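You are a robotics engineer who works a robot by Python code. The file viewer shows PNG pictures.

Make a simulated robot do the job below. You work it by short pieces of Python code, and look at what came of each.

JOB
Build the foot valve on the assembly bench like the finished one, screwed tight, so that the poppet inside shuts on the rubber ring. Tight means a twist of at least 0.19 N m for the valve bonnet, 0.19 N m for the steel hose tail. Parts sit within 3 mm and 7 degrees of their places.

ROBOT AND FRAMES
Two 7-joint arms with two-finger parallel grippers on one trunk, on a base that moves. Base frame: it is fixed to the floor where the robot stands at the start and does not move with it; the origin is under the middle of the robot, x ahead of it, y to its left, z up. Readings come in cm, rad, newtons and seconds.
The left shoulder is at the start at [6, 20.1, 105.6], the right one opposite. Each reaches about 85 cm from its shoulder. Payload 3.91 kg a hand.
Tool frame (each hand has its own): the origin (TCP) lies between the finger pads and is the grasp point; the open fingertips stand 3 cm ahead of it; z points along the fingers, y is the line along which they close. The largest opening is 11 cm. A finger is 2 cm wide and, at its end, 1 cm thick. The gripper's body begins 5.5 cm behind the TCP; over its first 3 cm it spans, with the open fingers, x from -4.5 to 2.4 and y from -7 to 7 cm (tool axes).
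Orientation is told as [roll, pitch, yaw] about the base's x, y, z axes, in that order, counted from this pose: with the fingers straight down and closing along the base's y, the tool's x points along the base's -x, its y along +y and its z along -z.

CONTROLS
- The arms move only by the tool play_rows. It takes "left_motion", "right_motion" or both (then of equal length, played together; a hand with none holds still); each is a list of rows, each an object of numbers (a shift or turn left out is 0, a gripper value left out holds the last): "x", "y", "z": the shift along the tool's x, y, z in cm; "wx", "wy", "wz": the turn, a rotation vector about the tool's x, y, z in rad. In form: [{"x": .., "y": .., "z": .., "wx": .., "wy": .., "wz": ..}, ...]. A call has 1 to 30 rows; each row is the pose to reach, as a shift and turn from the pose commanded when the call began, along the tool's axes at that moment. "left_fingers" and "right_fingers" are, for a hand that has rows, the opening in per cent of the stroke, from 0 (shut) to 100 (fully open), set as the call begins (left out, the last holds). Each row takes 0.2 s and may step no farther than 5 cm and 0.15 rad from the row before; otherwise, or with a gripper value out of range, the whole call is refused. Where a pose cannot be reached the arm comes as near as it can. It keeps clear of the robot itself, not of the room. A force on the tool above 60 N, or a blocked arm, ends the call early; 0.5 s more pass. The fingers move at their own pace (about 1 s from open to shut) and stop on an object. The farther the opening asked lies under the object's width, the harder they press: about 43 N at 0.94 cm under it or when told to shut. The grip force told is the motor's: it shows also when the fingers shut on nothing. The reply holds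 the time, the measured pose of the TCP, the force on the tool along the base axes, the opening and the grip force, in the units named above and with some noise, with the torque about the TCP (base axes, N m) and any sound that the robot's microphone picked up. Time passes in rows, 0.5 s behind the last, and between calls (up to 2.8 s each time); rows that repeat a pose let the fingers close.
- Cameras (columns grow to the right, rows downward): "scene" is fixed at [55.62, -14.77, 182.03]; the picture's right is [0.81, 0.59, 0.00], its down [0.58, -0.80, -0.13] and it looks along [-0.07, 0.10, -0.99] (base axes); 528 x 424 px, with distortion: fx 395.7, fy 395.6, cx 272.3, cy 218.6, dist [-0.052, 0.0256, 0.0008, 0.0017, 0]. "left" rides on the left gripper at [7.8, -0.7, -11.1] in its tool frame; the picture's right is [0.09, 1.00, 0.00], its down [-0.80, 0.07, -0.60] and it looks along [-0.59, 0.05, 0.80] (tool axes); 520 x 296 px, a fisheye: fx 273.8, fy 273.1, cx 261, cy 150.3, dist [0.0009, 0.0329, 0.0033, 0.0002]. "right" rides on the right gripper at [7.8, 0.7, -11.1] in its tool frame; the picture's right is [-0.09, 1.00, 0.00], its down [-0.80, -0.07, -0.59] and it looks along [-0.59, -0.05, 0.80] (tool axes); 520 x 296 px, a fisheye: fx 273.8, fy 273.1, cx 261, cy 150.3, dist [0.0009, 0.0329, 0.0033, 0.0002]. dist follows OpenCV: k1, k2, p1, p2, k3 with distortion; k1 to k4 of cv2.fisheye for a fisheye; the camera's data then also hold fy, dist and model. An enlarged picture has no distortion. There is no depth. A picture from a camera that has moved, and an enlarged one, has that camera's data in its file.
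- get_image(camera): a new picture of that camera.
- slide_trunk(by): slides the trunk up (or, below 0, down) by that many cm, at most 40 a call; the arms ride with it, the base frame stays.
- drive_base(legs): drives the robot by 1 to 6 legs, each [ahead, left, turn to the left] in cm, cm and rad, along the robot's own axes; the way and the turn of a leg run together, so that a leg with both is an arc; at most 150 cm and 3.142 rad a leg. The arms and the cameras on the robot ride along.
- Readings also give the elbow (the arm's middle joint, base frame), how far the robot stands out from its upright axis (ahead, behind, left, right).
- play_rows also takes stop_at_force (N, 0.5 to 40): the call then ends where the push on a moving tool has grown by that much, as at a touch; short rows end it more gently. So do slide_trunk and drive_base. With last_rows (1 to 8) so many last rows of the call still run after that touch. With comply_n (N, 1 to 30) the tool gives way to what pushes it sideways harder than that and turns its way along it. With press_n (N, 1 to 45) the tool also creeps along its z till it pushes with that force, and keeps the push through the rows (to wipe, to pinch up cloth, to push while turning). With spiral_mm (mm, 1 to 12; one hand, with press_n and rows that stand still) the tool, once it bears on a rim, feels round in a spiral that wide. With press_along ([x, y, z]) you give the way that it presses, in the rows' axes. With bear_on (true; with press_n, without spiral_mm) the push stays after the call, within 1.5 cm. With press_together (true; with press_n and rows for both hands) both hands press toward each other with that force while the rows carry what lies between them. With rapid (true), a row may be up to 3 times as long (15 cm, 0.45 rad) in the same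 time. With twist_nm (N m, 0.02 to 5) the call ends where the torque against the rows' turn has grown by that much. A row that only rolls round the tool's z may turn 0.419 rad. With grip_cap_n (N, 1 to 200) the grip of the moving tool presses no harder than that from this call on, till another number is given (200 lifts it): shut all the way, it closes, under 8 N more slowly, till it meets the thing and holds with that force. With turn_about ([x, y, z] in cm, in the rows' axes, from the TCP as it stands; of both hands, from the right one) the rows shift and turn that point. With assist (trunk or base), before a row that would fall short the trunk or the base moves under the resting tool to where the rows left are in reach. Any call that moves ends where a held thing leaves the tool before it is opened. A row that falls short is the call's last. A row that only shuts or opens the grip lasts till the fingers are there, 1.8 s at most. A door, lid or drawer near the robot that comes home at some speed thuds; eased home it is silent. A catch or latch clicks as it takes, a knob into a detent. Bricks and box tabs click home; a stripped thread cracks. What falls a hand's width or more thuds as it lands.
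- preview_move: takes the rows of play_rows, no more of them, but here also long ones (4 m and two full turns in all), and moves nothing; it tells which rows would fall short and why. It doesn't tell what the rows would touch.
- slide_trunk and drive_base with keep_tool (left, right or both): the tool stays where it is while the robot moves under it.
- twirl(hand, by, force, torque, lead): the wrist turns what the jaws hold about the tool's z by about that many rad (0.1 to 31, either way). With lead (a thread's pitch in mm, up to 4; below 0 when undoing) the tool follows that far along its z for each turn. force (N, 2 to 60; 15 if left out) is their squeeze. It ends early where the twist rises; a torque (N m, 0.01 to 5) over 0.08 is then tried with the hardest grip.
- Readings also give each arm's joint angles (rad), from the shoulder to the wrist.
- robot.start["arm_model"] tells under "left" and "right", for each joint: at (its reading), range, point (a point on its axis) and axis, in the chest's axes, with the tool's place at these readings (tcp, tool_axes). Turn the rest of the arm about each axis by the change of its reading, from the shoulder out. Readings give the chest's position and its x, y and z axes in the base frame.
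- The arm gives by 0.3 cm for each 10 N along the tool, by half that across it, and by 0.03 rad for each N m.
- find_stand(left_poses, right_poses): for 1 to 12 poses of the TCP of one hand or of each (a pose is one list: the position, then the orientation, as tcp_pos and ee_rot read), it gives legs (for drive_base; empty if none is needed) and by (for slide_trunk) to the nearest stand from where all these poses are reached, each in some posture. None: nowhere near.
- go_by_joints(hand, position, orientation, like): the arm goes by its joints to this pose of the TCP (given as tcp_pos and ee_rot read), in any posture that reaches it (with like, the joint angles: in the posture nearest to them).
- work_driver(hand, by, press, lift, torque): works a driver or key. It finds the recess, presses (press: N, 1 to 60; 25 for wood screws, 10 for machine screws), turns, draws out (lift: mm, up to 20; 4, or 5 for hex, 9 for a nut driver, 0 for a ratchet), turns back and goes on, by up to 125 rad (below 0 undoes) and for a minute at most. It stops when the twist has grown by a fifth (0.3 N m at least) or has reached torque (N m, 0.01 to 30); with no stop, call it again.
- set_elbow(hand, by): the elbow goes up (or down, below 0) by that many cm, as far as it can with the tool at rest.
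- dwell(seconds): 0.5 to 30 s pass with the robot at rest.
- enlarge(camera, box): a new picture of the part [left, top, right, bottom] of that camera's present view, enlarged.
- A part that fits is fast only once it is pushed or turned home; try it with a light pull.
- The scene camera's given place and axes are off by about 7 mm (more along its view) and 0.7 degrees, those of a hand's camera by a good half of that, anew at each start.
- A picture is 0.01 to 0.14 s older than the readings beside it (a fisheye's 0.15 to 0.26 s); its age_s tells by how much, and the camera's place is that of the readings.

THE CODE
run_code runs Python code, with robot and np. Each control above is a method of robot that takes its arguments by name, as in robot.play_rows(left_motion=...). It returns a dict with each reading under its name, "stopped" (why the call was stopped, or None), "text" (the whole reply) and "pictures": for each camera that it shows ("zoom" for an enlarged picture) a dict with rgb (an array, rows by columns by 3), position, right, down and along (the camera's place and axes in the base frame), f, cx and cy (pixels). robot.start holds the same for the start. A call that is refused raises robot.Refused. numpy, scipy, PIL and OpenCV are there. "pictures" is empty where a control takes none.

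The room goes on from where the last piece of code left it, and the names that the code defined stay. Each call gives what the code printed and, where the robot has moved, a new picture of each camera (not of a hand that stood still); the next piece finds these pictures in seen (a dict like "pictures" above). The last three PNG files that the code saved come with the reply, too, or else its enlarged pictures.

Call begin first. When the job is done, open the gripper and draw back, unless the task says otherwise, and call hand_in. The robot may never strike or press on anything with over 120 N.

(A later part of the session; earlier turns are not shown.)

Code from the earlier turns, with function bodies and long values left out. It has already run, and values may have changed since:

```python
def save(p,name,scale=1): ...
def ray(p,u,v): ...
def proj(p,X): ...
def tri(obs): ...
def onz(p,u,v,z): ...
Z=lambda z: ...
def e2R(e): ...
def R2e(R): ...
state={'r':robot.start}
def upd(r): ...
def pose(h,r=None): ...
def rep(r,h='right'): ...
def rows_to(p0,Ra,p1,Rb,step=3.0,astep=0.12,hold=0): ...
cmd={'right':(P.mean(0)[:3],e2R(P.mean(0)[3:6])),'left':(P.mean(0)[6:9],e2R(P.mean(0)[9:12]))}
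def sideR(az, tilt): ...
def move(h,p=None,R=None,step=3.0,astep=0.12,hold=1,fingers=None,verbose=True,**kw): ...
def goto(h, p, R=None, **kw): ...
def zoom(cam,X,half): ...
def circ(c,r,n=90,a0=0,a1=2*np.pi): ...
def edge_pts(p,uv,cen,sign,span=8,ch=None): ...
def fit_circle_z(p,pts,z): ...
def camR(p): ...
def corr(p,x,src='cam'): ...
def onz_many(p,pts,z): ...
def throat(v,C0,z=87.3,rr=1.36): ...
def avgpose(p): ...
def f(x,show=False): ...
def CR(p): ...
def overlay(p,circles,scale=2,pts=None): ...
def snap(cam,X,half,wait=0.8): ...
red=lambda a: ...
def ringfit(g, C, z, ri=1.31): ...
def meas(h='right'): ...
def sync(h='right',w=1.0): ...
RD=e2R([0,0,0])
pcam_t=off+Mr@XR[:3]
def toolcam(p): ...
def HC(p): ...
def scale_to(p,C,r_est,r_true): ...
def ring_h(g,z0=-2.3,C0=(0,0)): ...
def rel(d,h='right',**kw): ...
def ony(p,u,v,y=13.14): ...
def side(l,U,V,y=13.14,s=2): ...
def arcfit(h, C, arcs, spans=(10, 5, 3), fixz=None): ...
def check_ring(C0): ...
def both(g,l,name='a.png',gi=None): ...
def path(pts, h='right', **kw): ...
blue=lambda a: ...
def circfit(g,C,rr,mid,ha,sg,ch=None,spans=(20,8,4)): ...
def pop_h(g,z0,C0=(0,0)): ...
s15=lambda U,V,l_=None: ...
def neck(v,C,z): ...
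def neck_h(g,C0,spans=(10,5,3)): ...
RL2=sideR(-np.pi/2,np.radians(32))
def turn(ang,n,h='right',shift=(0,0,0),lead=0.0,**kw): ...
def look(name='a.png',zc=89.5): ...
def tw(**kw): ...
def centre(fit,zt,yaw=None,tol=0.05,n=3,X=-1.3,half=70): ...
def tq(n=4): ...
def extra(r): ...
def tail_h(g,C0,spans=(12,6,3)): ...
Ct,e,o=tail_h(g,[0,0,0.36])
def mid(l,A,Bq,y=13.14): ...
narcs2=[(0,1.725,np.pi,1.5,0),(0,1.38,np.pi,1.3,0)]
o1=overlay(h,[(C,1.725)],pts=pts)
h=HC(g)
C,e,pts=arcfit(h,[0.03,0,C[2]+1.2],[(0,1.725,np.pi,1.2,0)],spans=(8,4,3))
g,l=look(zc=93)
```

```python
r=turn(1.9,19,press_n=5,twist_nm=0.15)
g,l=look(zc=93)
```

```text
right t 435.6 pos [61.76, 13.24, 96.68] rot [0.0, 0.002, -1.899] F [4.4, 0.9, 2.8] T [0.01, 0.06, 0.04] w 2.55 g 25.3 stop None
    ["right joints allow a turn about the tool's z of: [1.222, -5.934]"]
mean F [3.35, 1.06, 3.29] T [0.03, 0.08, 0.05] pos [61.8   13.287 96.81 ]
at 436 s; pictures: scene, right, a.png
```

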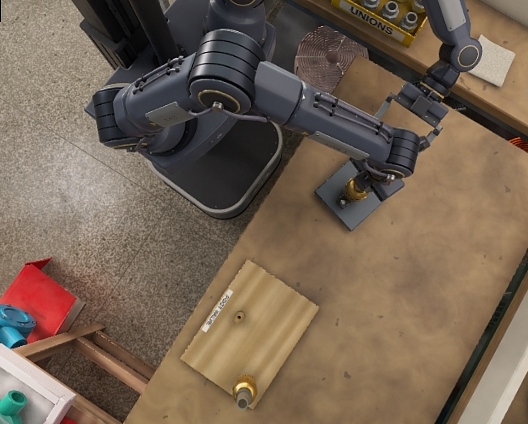

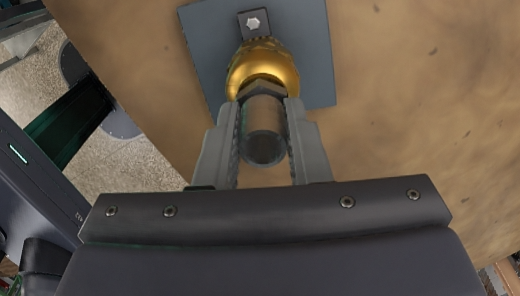

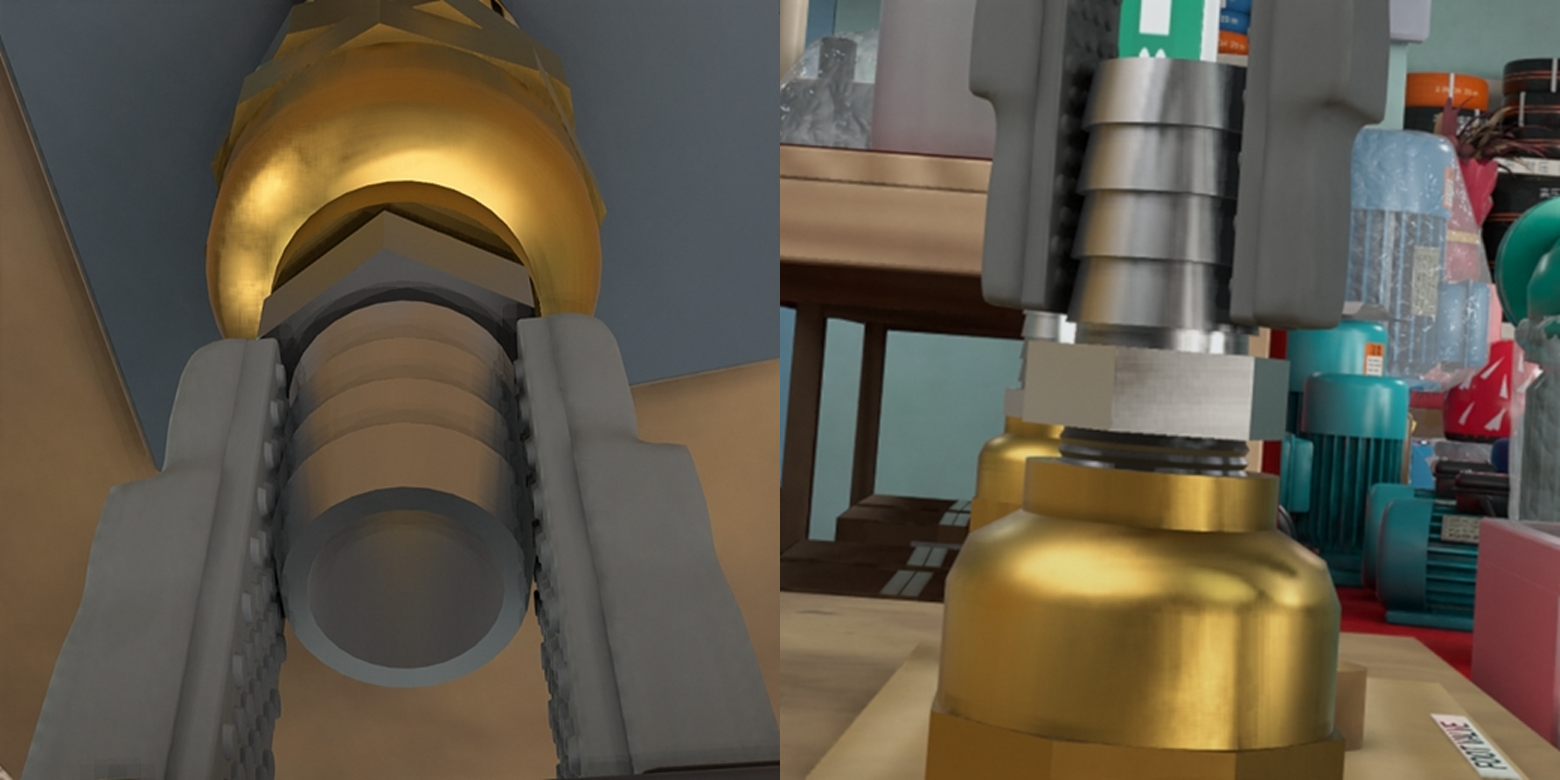

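```python
r=tw(by=12,force=20,lead=1.7,torque=0.3)
g,l=look(zc=93)
```

```text
right t 482.6 pos [61.62, 13.14, 96.44] rot [-0.004, 0.011, -1.331] F [-0.2, -0.4, 0.1] T [0.01, 0.01, -0.04] w 4.03 g 0.1 stop None
    ['fingers rolled: 12.008', 'strokes: 5']
mean F [-0.21, 0.12, 0.13] T [0.01, -0.02, 0.0] pos [61.648 13.125 96.507]
at 483 s; pictures: scene, right, a.png
```

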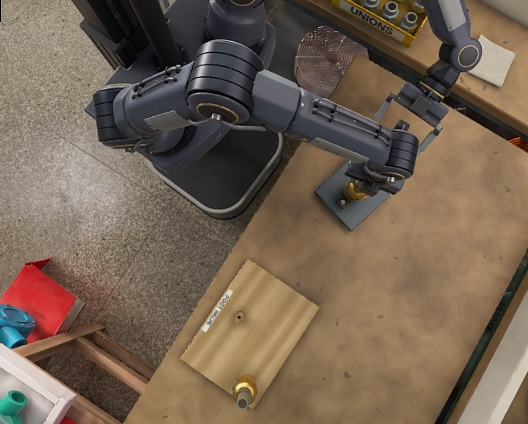

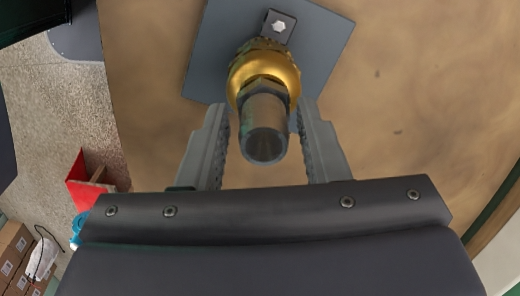

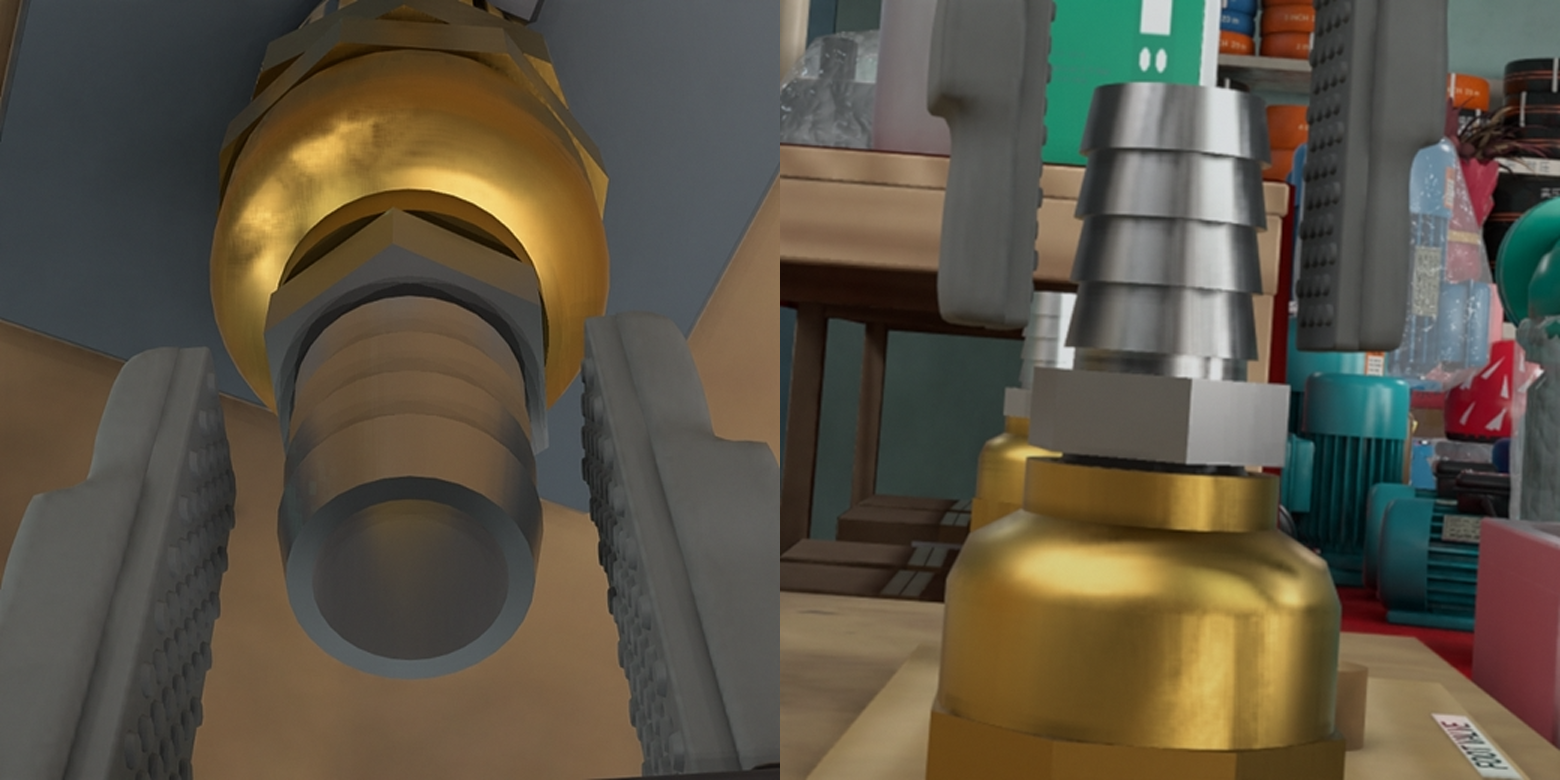

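```python
sync()
y0=R2e(cmd['right'][1])[2]
p0=cmd['right'][0]
r=rel([0,0,0],fingers=45,hold=2,verbose=False)
r=move('right',[61.68,13.14,p0[2]],e2R([0,0,y0+2*np.pi/3]),verbose=False,stop_at_force=5); assert not r['stopped']
r=move('right',[61.68,13.14,p0[2]],e2R([0,0,y0+4*np.pi/3]),verbose=False,stop_at_force=5); assert not r['stopped']
C,o=centre(tail_h,0.35,X=-0.5,half=60,tol=0.05)
r=rel([0,0,0],fingers=0,hold=8,grip_cap_n=45)
tot=0
for i in range(8):
    ya=r['right_ee_rot'][2]
    r=upd(robot.play_rows(right_motion=[dict(wz=0.05*(k+1)) for k in range(10)],press_n=3,twist_nm=0.15)); cmd['right']=pose('right')
    tot+=(ya-r['right_ee_rot'][2]+np.pi)%(2*np.pi)-np.pi
    t=tq(2); print(round(tot,3),r['right_tcp_pos'],r['right_wrist_torque'],round(t,3),r['right_contact_force'],r['stopped'],extra(r))
    if r['stopped'] or t>0.15: break
g,l=look(zc=93)
```

```text
in hand [-0.15   0.002  0.364] 0.0029 [0.001 0.001 2.852]
in hand [0.006 0.027 0.399] 0.003 [0.002 0.001 2.851]
right t 497.5 pos [61.7, 13.2, 96.46] rot [0.003, 0.0, 2.852] F [1.2, -0.7, -0.4] T [0.01, -0.07, -0.02] w 2.52 g 43.2 stop None
0.495 [61.8, 13.19, 96.43] [-0.02, -0.03, 0.06] 0.03 [-1.8, -1.4, 5.4] None []
0.995 [61.75, 13.15, 96.41] [-0.12, 0.13, 0.03] 0.04 [-2.5, -2.1, 2.4] None []
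1.494 [61.58, 13.08, 96.51] [-0.09, 0.12, 0.02] 0.05 [-3.8, -2.8, 5.1] None []
1.996 [61.53, 13.11, 96.5] [-0.01, -0.08, 0.02] 0.035 [-7.7, -2.6, 1.7] None []
2.496 [61.61, 13.17, 96.45] [0.07, 0.21, 0.03] 0.01 [-6.4, -1.3, 3.3] None []
2.992 [61.73, 13.14, 96.6] [0.14, 0.13, 0.02] 0.03 [-6.1, 0.2, 2.0] None []
3.493 [61.63, 13.23, 96.5] [-0.04, -0.15, 0.05] -0.01 [-6.8, 0.5, 3.5] None []
3.996 [61.67, 13.27, 96.49] [0.33, 0.12, 0.03] 0.06 [-3.0, 0.1, 2.9] None []
mean F [-3.53, 0.98, 1.72] T [0.2, 0.04, 0.0] pos [61.7   13.257 96.498]
at 526 s; pictures: scene, right, a.png
```

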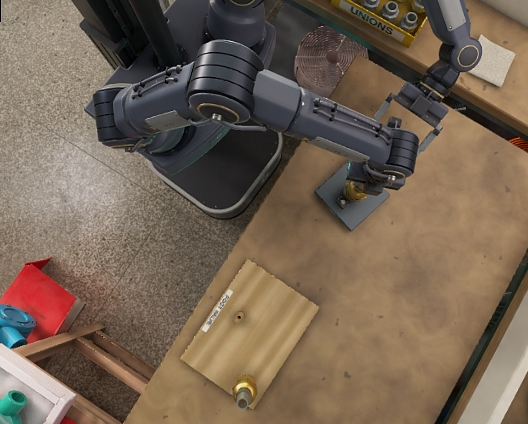

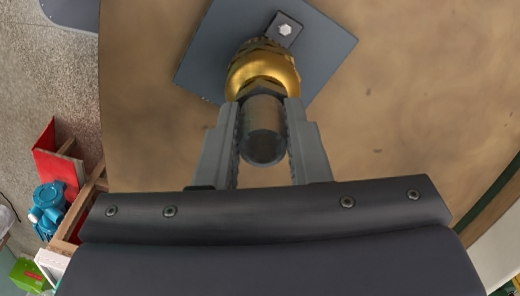

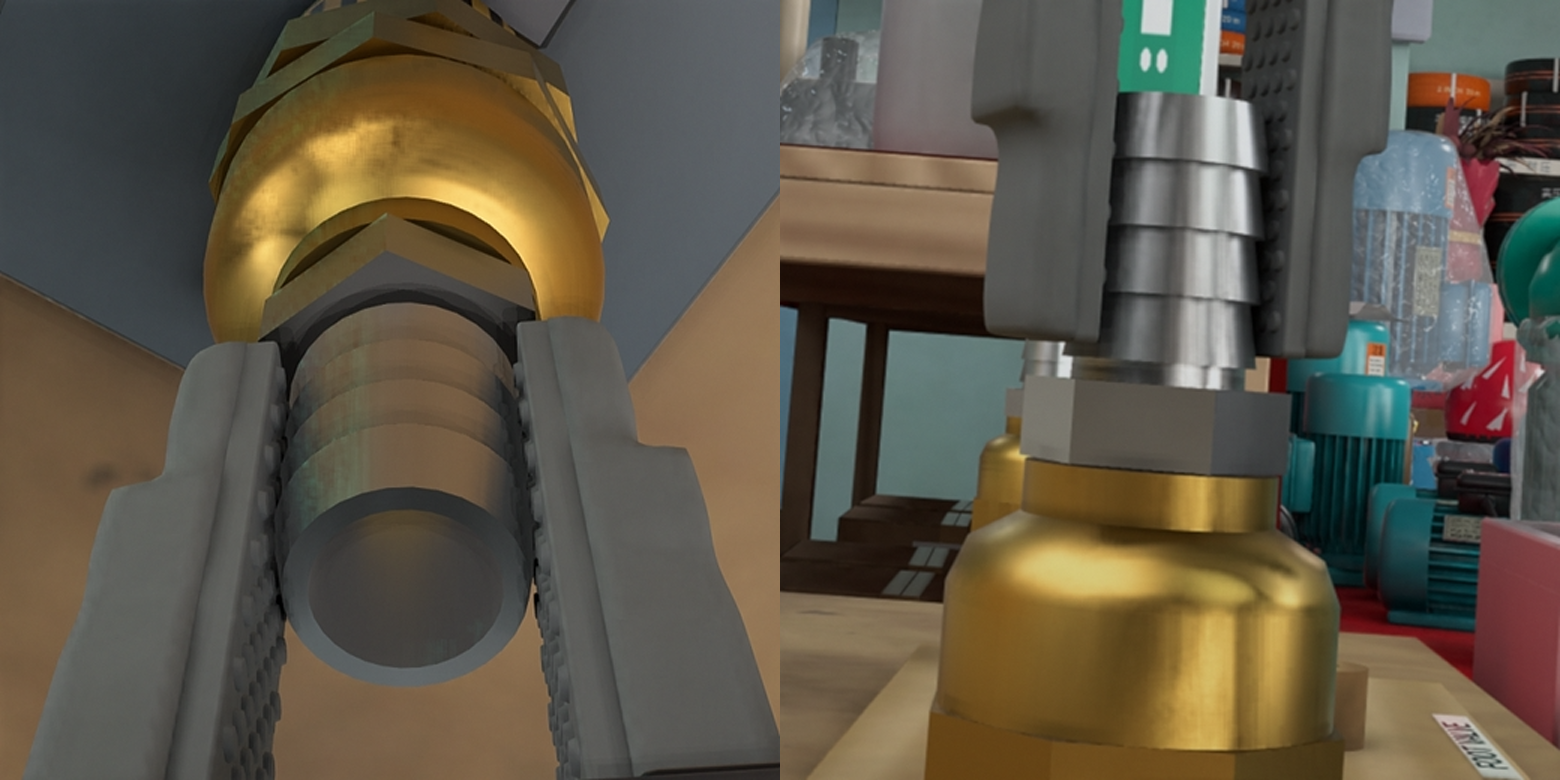

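```python
t=0
for i in range(70):
    st=0.08 if t<0.12 else (0.03 if t<0.24 else 0.008)
    ya=state['r']['right_ee_rot'][2]
    r=upd(robot.play_rows(right_motion=[dict(wz=st*(k+1)/4,z=0.18*st*(k+1)/4/6.28) for k in range(4)],twist_nm=0.25)); cmd['right']=pose('right')
    t=tq(2); tot+=(ya-state['r']['right_ee_rot'][2]+np.pi)%(2*np.pi)-np.pi
    print(round(tot,3),round(t,3),r['right_contact_force'],r['stopped'],extra(r))
    if r['stopped'] or t>0.45 or tot>5.5: break
g,l=look(zc=93)
```

```text
4.076 0.01 [-4.1, 1.4, 1.6] None []
4.155 0.055 [-4.3, 1.4, 1.3] None []
4.235 0.02 [-3.7, 2.6, 4.1] None []
4.311 0.03 [-2.8, 1.8, 3.0] None []
4.399 0.01 [-3.3, 3.3, 1.0] None []
4.476 0.08 [-0.9, 2.4, 2.3] None []
4.553 0.115 [-0.2, 2.5, 1.0] None []
4.625 0.17 [-2.8, 4.3, 1.9] None []
4.655 0.21 [-2.6, 5.0, 2.8] None []
4.685 0.24 [0.0, 1.8, 1.2] None []
4.696 0.235 [-1.2, 2.7, 1.6] None []
4.719 0.255 [-1.2, 3.6, 1.5] None []
4.73 0.26 [-1.4, 4.1, 0.9] None []
4.74 0.265 [-0.6, 3.3, 2.4] None []
4.751 0.255 [-2.4, 3.1, 2.3] None []
4.758 0.29 [-3.0, 1.7, 2.6] None []
4.758 0.275 [-2.9, 1.3, 3.6] None []
4.768 0.275 [-2.2, 3.1, 2.3] None []
4.778 0.26 [-4.0, 3.0, 3.0] None []
4.788 0.26 [-2.5, 3.4, 2.1] None []
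4.794 0.31 [-0.5, 3.6, 2.9] None []
4.803 0.29 [-0.2, 3.6, 1.6] None []
4.811 0.305 [-0.5, 4.0, 3.2] None []
4.82 0.325 [-0.4, 3.9, 1.8] None []
4.83 0.3 [-0.4, 4.8, 3.1] None []
4.837 0.315 [-0.9, 3.3, 2.6] None []
4.844 0.31 [-3.0, 3.0, 1.8] None []
4.852 0.32 [-0.7, 5.1, 3.2] None []
4.86 0.315 [-0.2, 3.6, 2.0] None []
4.868 0.35 [-0.9, 3.0, 2.3] None []
4.874 0.365 [0.3, 3.2, 1.7] None []
4.884 0.355 [-0.2, 3.7, 2.2] None []
4.892 0.325 [-0.2, 3.0, 1.8] None []
4.898 0.325 [0.2, 3.6, 3.4] None []
4.906 0.33 [-0.6, 3.1, 2.3] None []
4.915 0.335 [-1.5, 4.1, 2.4] None []
4.926 0.325 [-0.8, 4.6, 2.6] None []
4.932 0.31 [-0.1, 4.0, 1.8] None []
4.937 0.345 [-0.1, 3.5, 2.6] None []
4.947 0.335 [-1.1, 2.6, 2.3] None []
4.953 0.31 [-1.8, 4.6, 2.5] None []
4.959 0.33 [-0.2, 3.9, 2.2] None []
4.967 0.315 [-0.3, 2.1, 1.9] None []
4.974 0.44 [-3.0, 1.6, 2.1] None []
4.977 0.45 [-3.0, 1.4, 2.7] None []
4.988 0.47 [-3.0, 1.3, 2.4] None []
mean F [-3.13, 1.39, 2.3] T [0.03, 0.0, 0.45] pos [61.868 13.286 96.388]
at 616 s; pictures: scene, right, a.png
```

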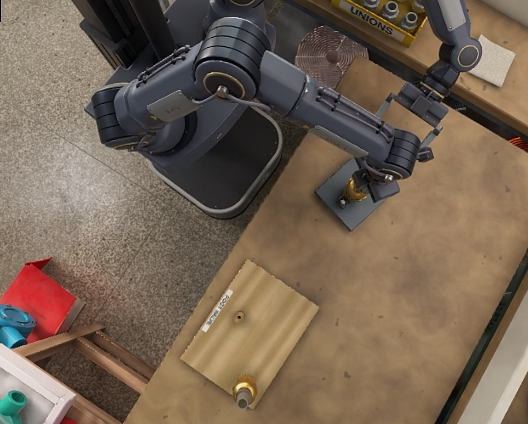

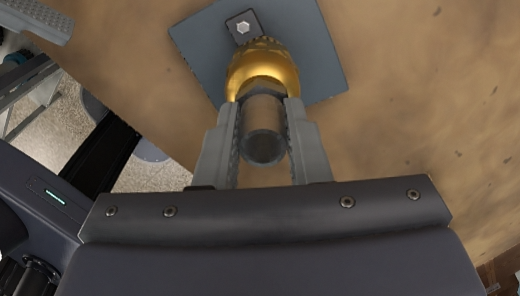

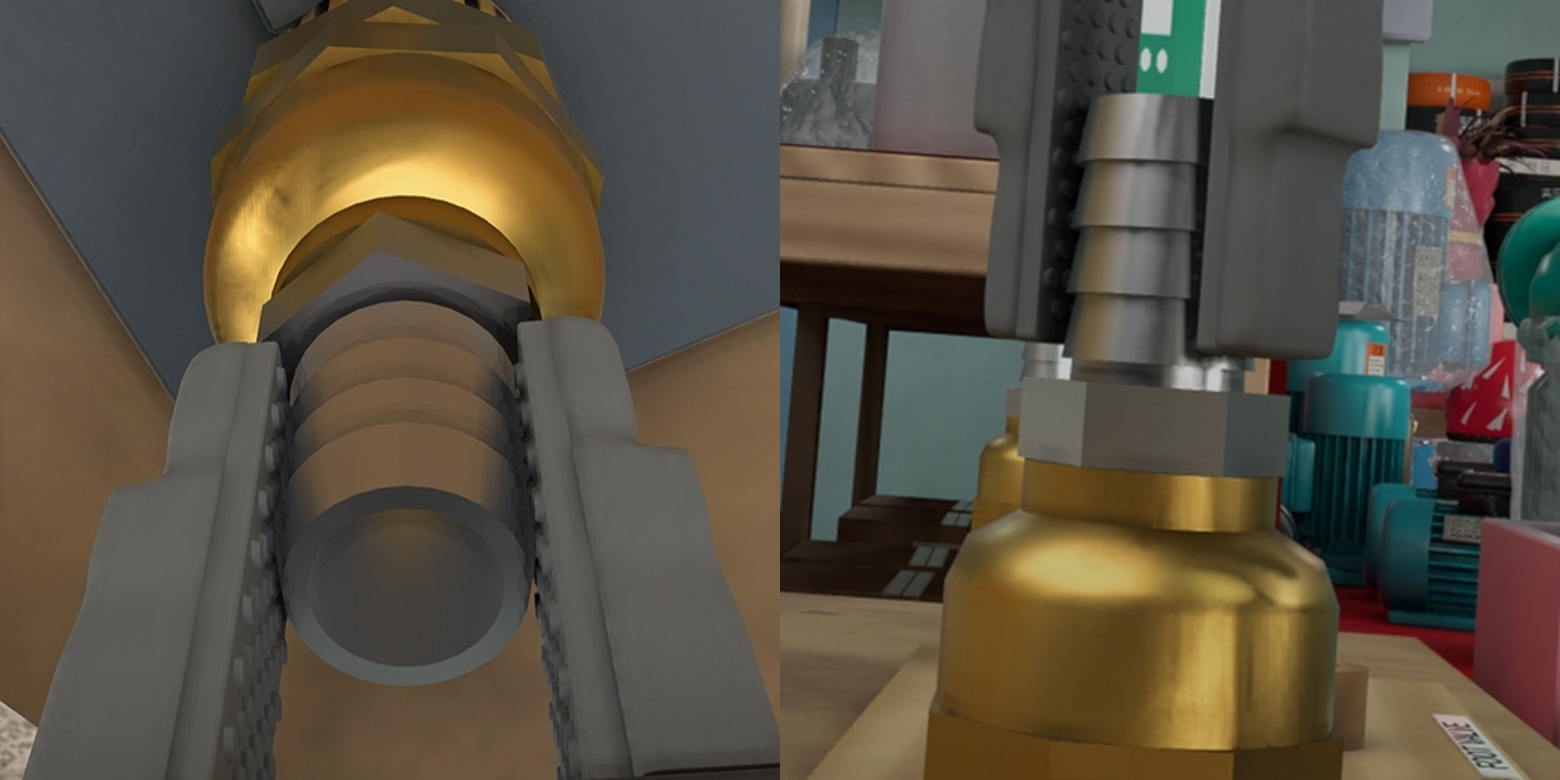

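```python
r=rel([0,0,0],fingers=55,hold=5); print(extra(r))
sync()
r=rel([0,0,8],step=0.8,stop_at_force=4)
r=move('right',[61.7,13.1,107],RD,step=2,verbose=False)
sync(w=0.7)
# look straight down the bore: camera over the valve
r=move('right',[69.5,12.45,108],RD,step=2,verbose=False)
r=move('right',[62,12.45,112],RD,step=2,verbose=False) if False else r
Rt=e2R([0,0.35,0])
pc=np.array([61.7,13.14,118.0]); r=move('right',pc-Rt@pcam_t,Rt,step=2,astep=0.08)
g=snap('right',[61.7,13.14,94],35)
l=zoom('left',[62.5,13.1,89.5],80)
both(g,l)
print('built top',side(zoom('left',[61.7,13.1,93],50),1175-780,97,s=1.5))
```

```text
right t 618.1 pos [61.9, 13.22, 96.34] rot [-0.001, -0.001, -2.16] F [0.0, 0.0, -0.8] T [-0.02, -0.01, 0.0] w 6.0 g 0.1 stop None
[]
right t 621.9 pos [61.94, 13.11, 104.31] rot [-0.001, -0.001, -2.16] F [1.0, -0.4, -0.5] T [0.01, -0.04, 0.02] w 6.0 g 0.1 stop None
right t 628.8 pos [65.17, 12.5, 104.75] rot [0.003, 0.343, -0.001] F [0.3, 0.0, -0.1] T [0.0, -0.03, 0.01] w 6.0 g 0.0 stop None
built top [61.857 13.14  96.909]
at 630 s; pictures: scene, right, a.png
```

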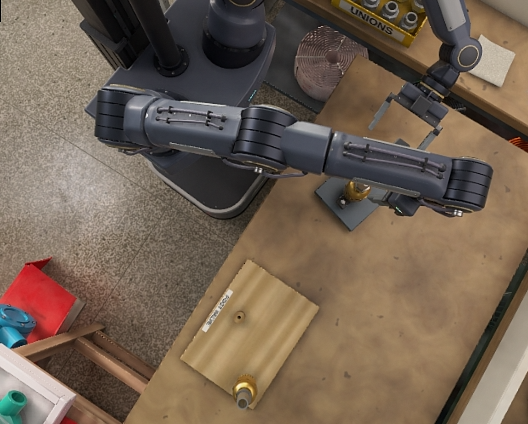

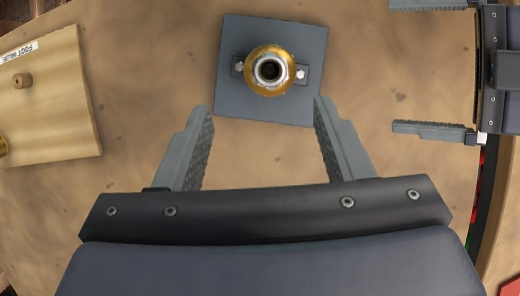

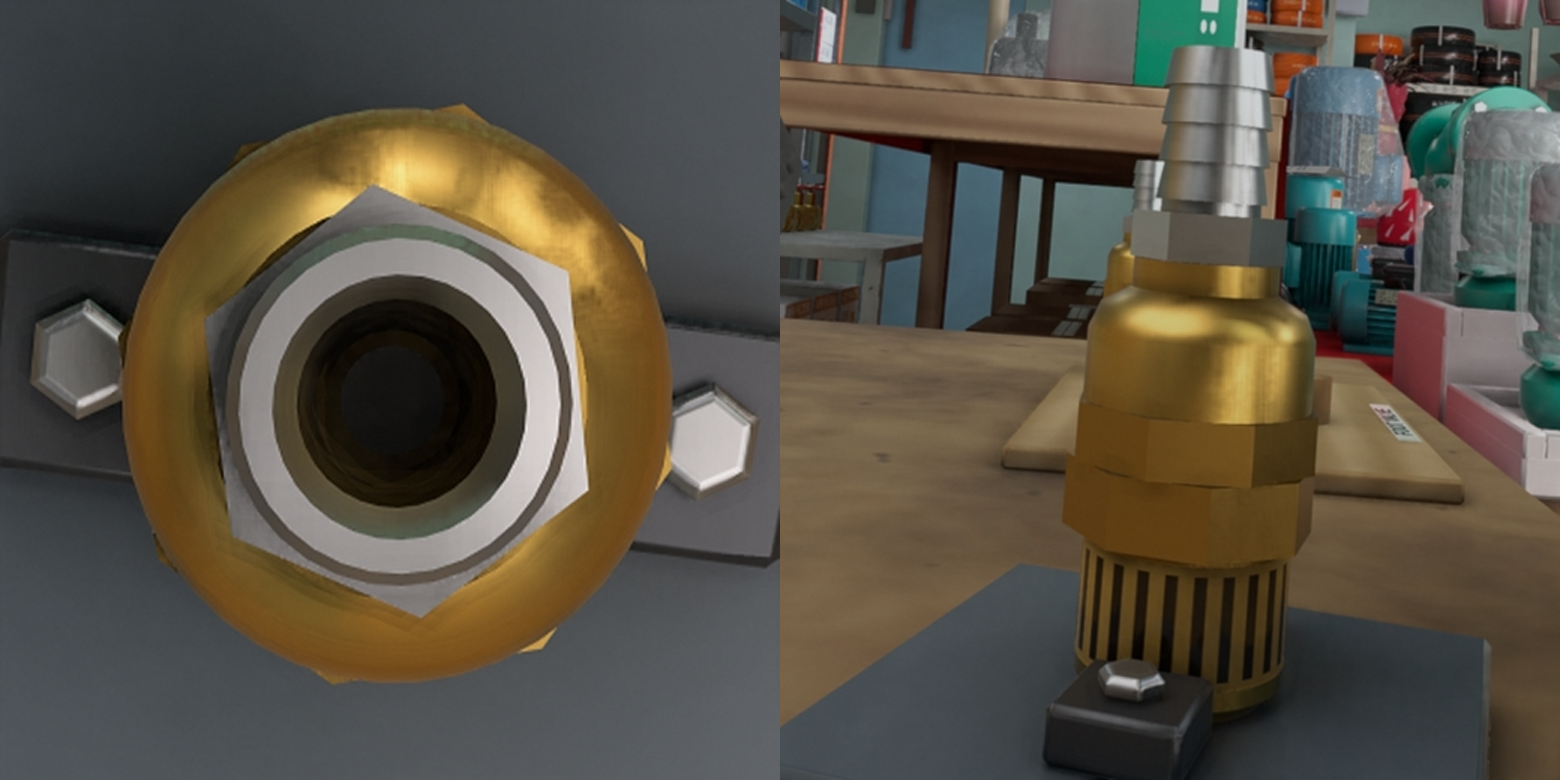

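```python
sync()
r=move('right',[63,10,115],RD,step=2,fingers=100,grip_cap_n=200,verbose=False)
r=move('right',[45,-14,116],RD,step=3)
cmd['left']=pose('left')
r=move('left',[58,31,108],RL2,step=2,verbose=False)
r=move('left',[46,32,114],e2R([0,0,-0.3]),step=2,astep=0.1)
upd(robot.dwell(seconds=1.5))
s1=Z(robot.enlarge(camera='scene',box=[175,255,330,420])); s2=Z(robot.enlarge(camera='scene',box=[305,150,400,240]))
save(np.hstack([s1['rgb'],s2['rgb']]),'a.png',1.4)
```

```text
right t 634.7 pos [45.11, -13.77, 115.83] rot [-0.001, 0.002, 0.003] F [-0.4, 0.2, -0.3] T [0.0, 0.03, -0.02] w 11.02 g 0.0 stop None
left t 640.5 pos [45.91, 31.97, 114.26] rot [0.002, 0.001, -0.303] F [-0.4, 0.7, 0.2] T [-0.03, 0.01, -0.02] w 11.0 g 0.1 stop None
at 642 s; pictures: scene, right, left, a.png
```

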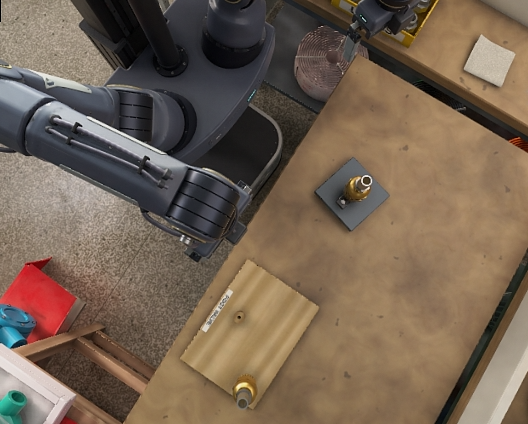

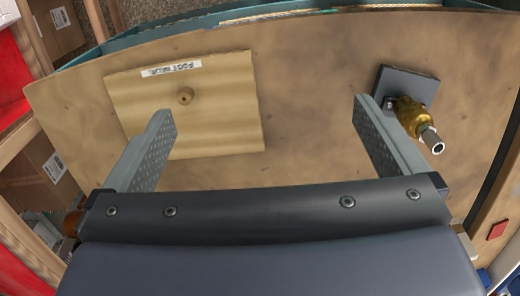

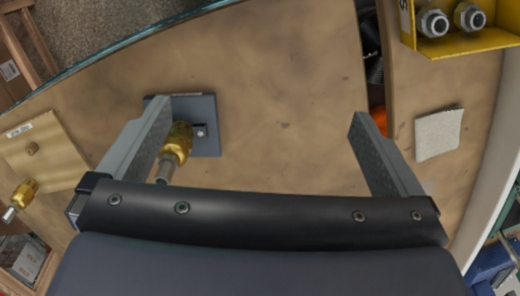

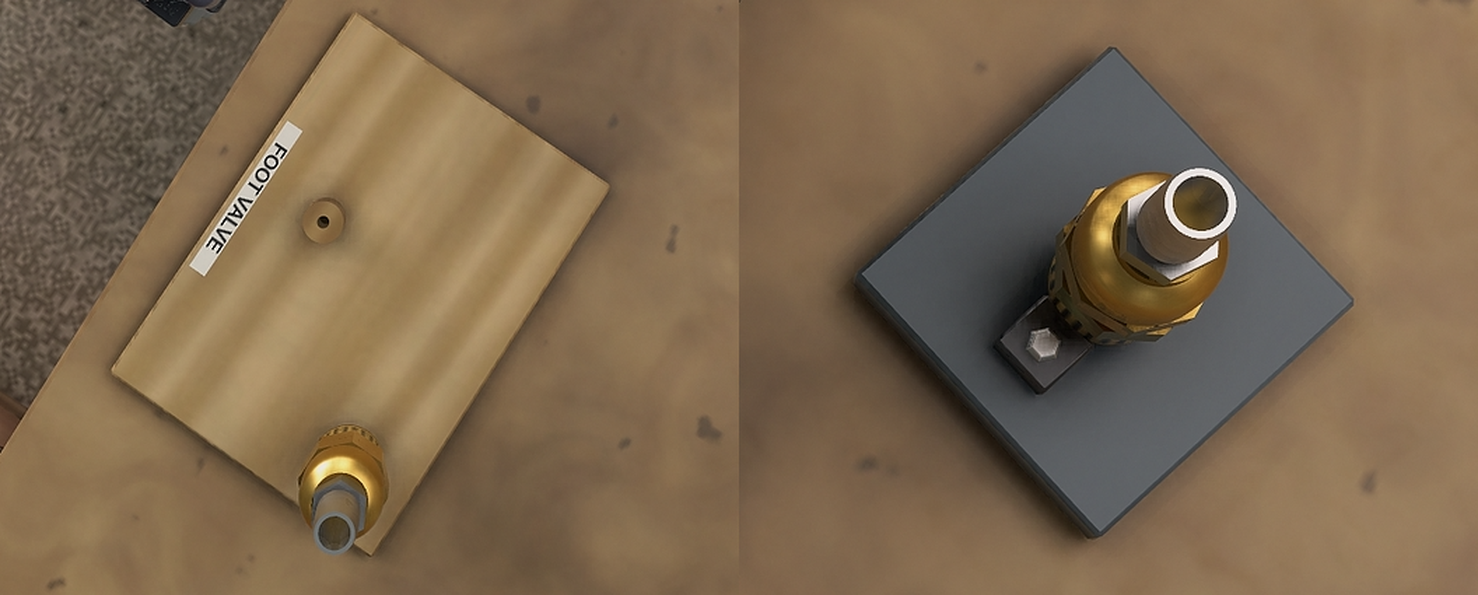

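Request:
hand_in()

```text
Handed in.
```

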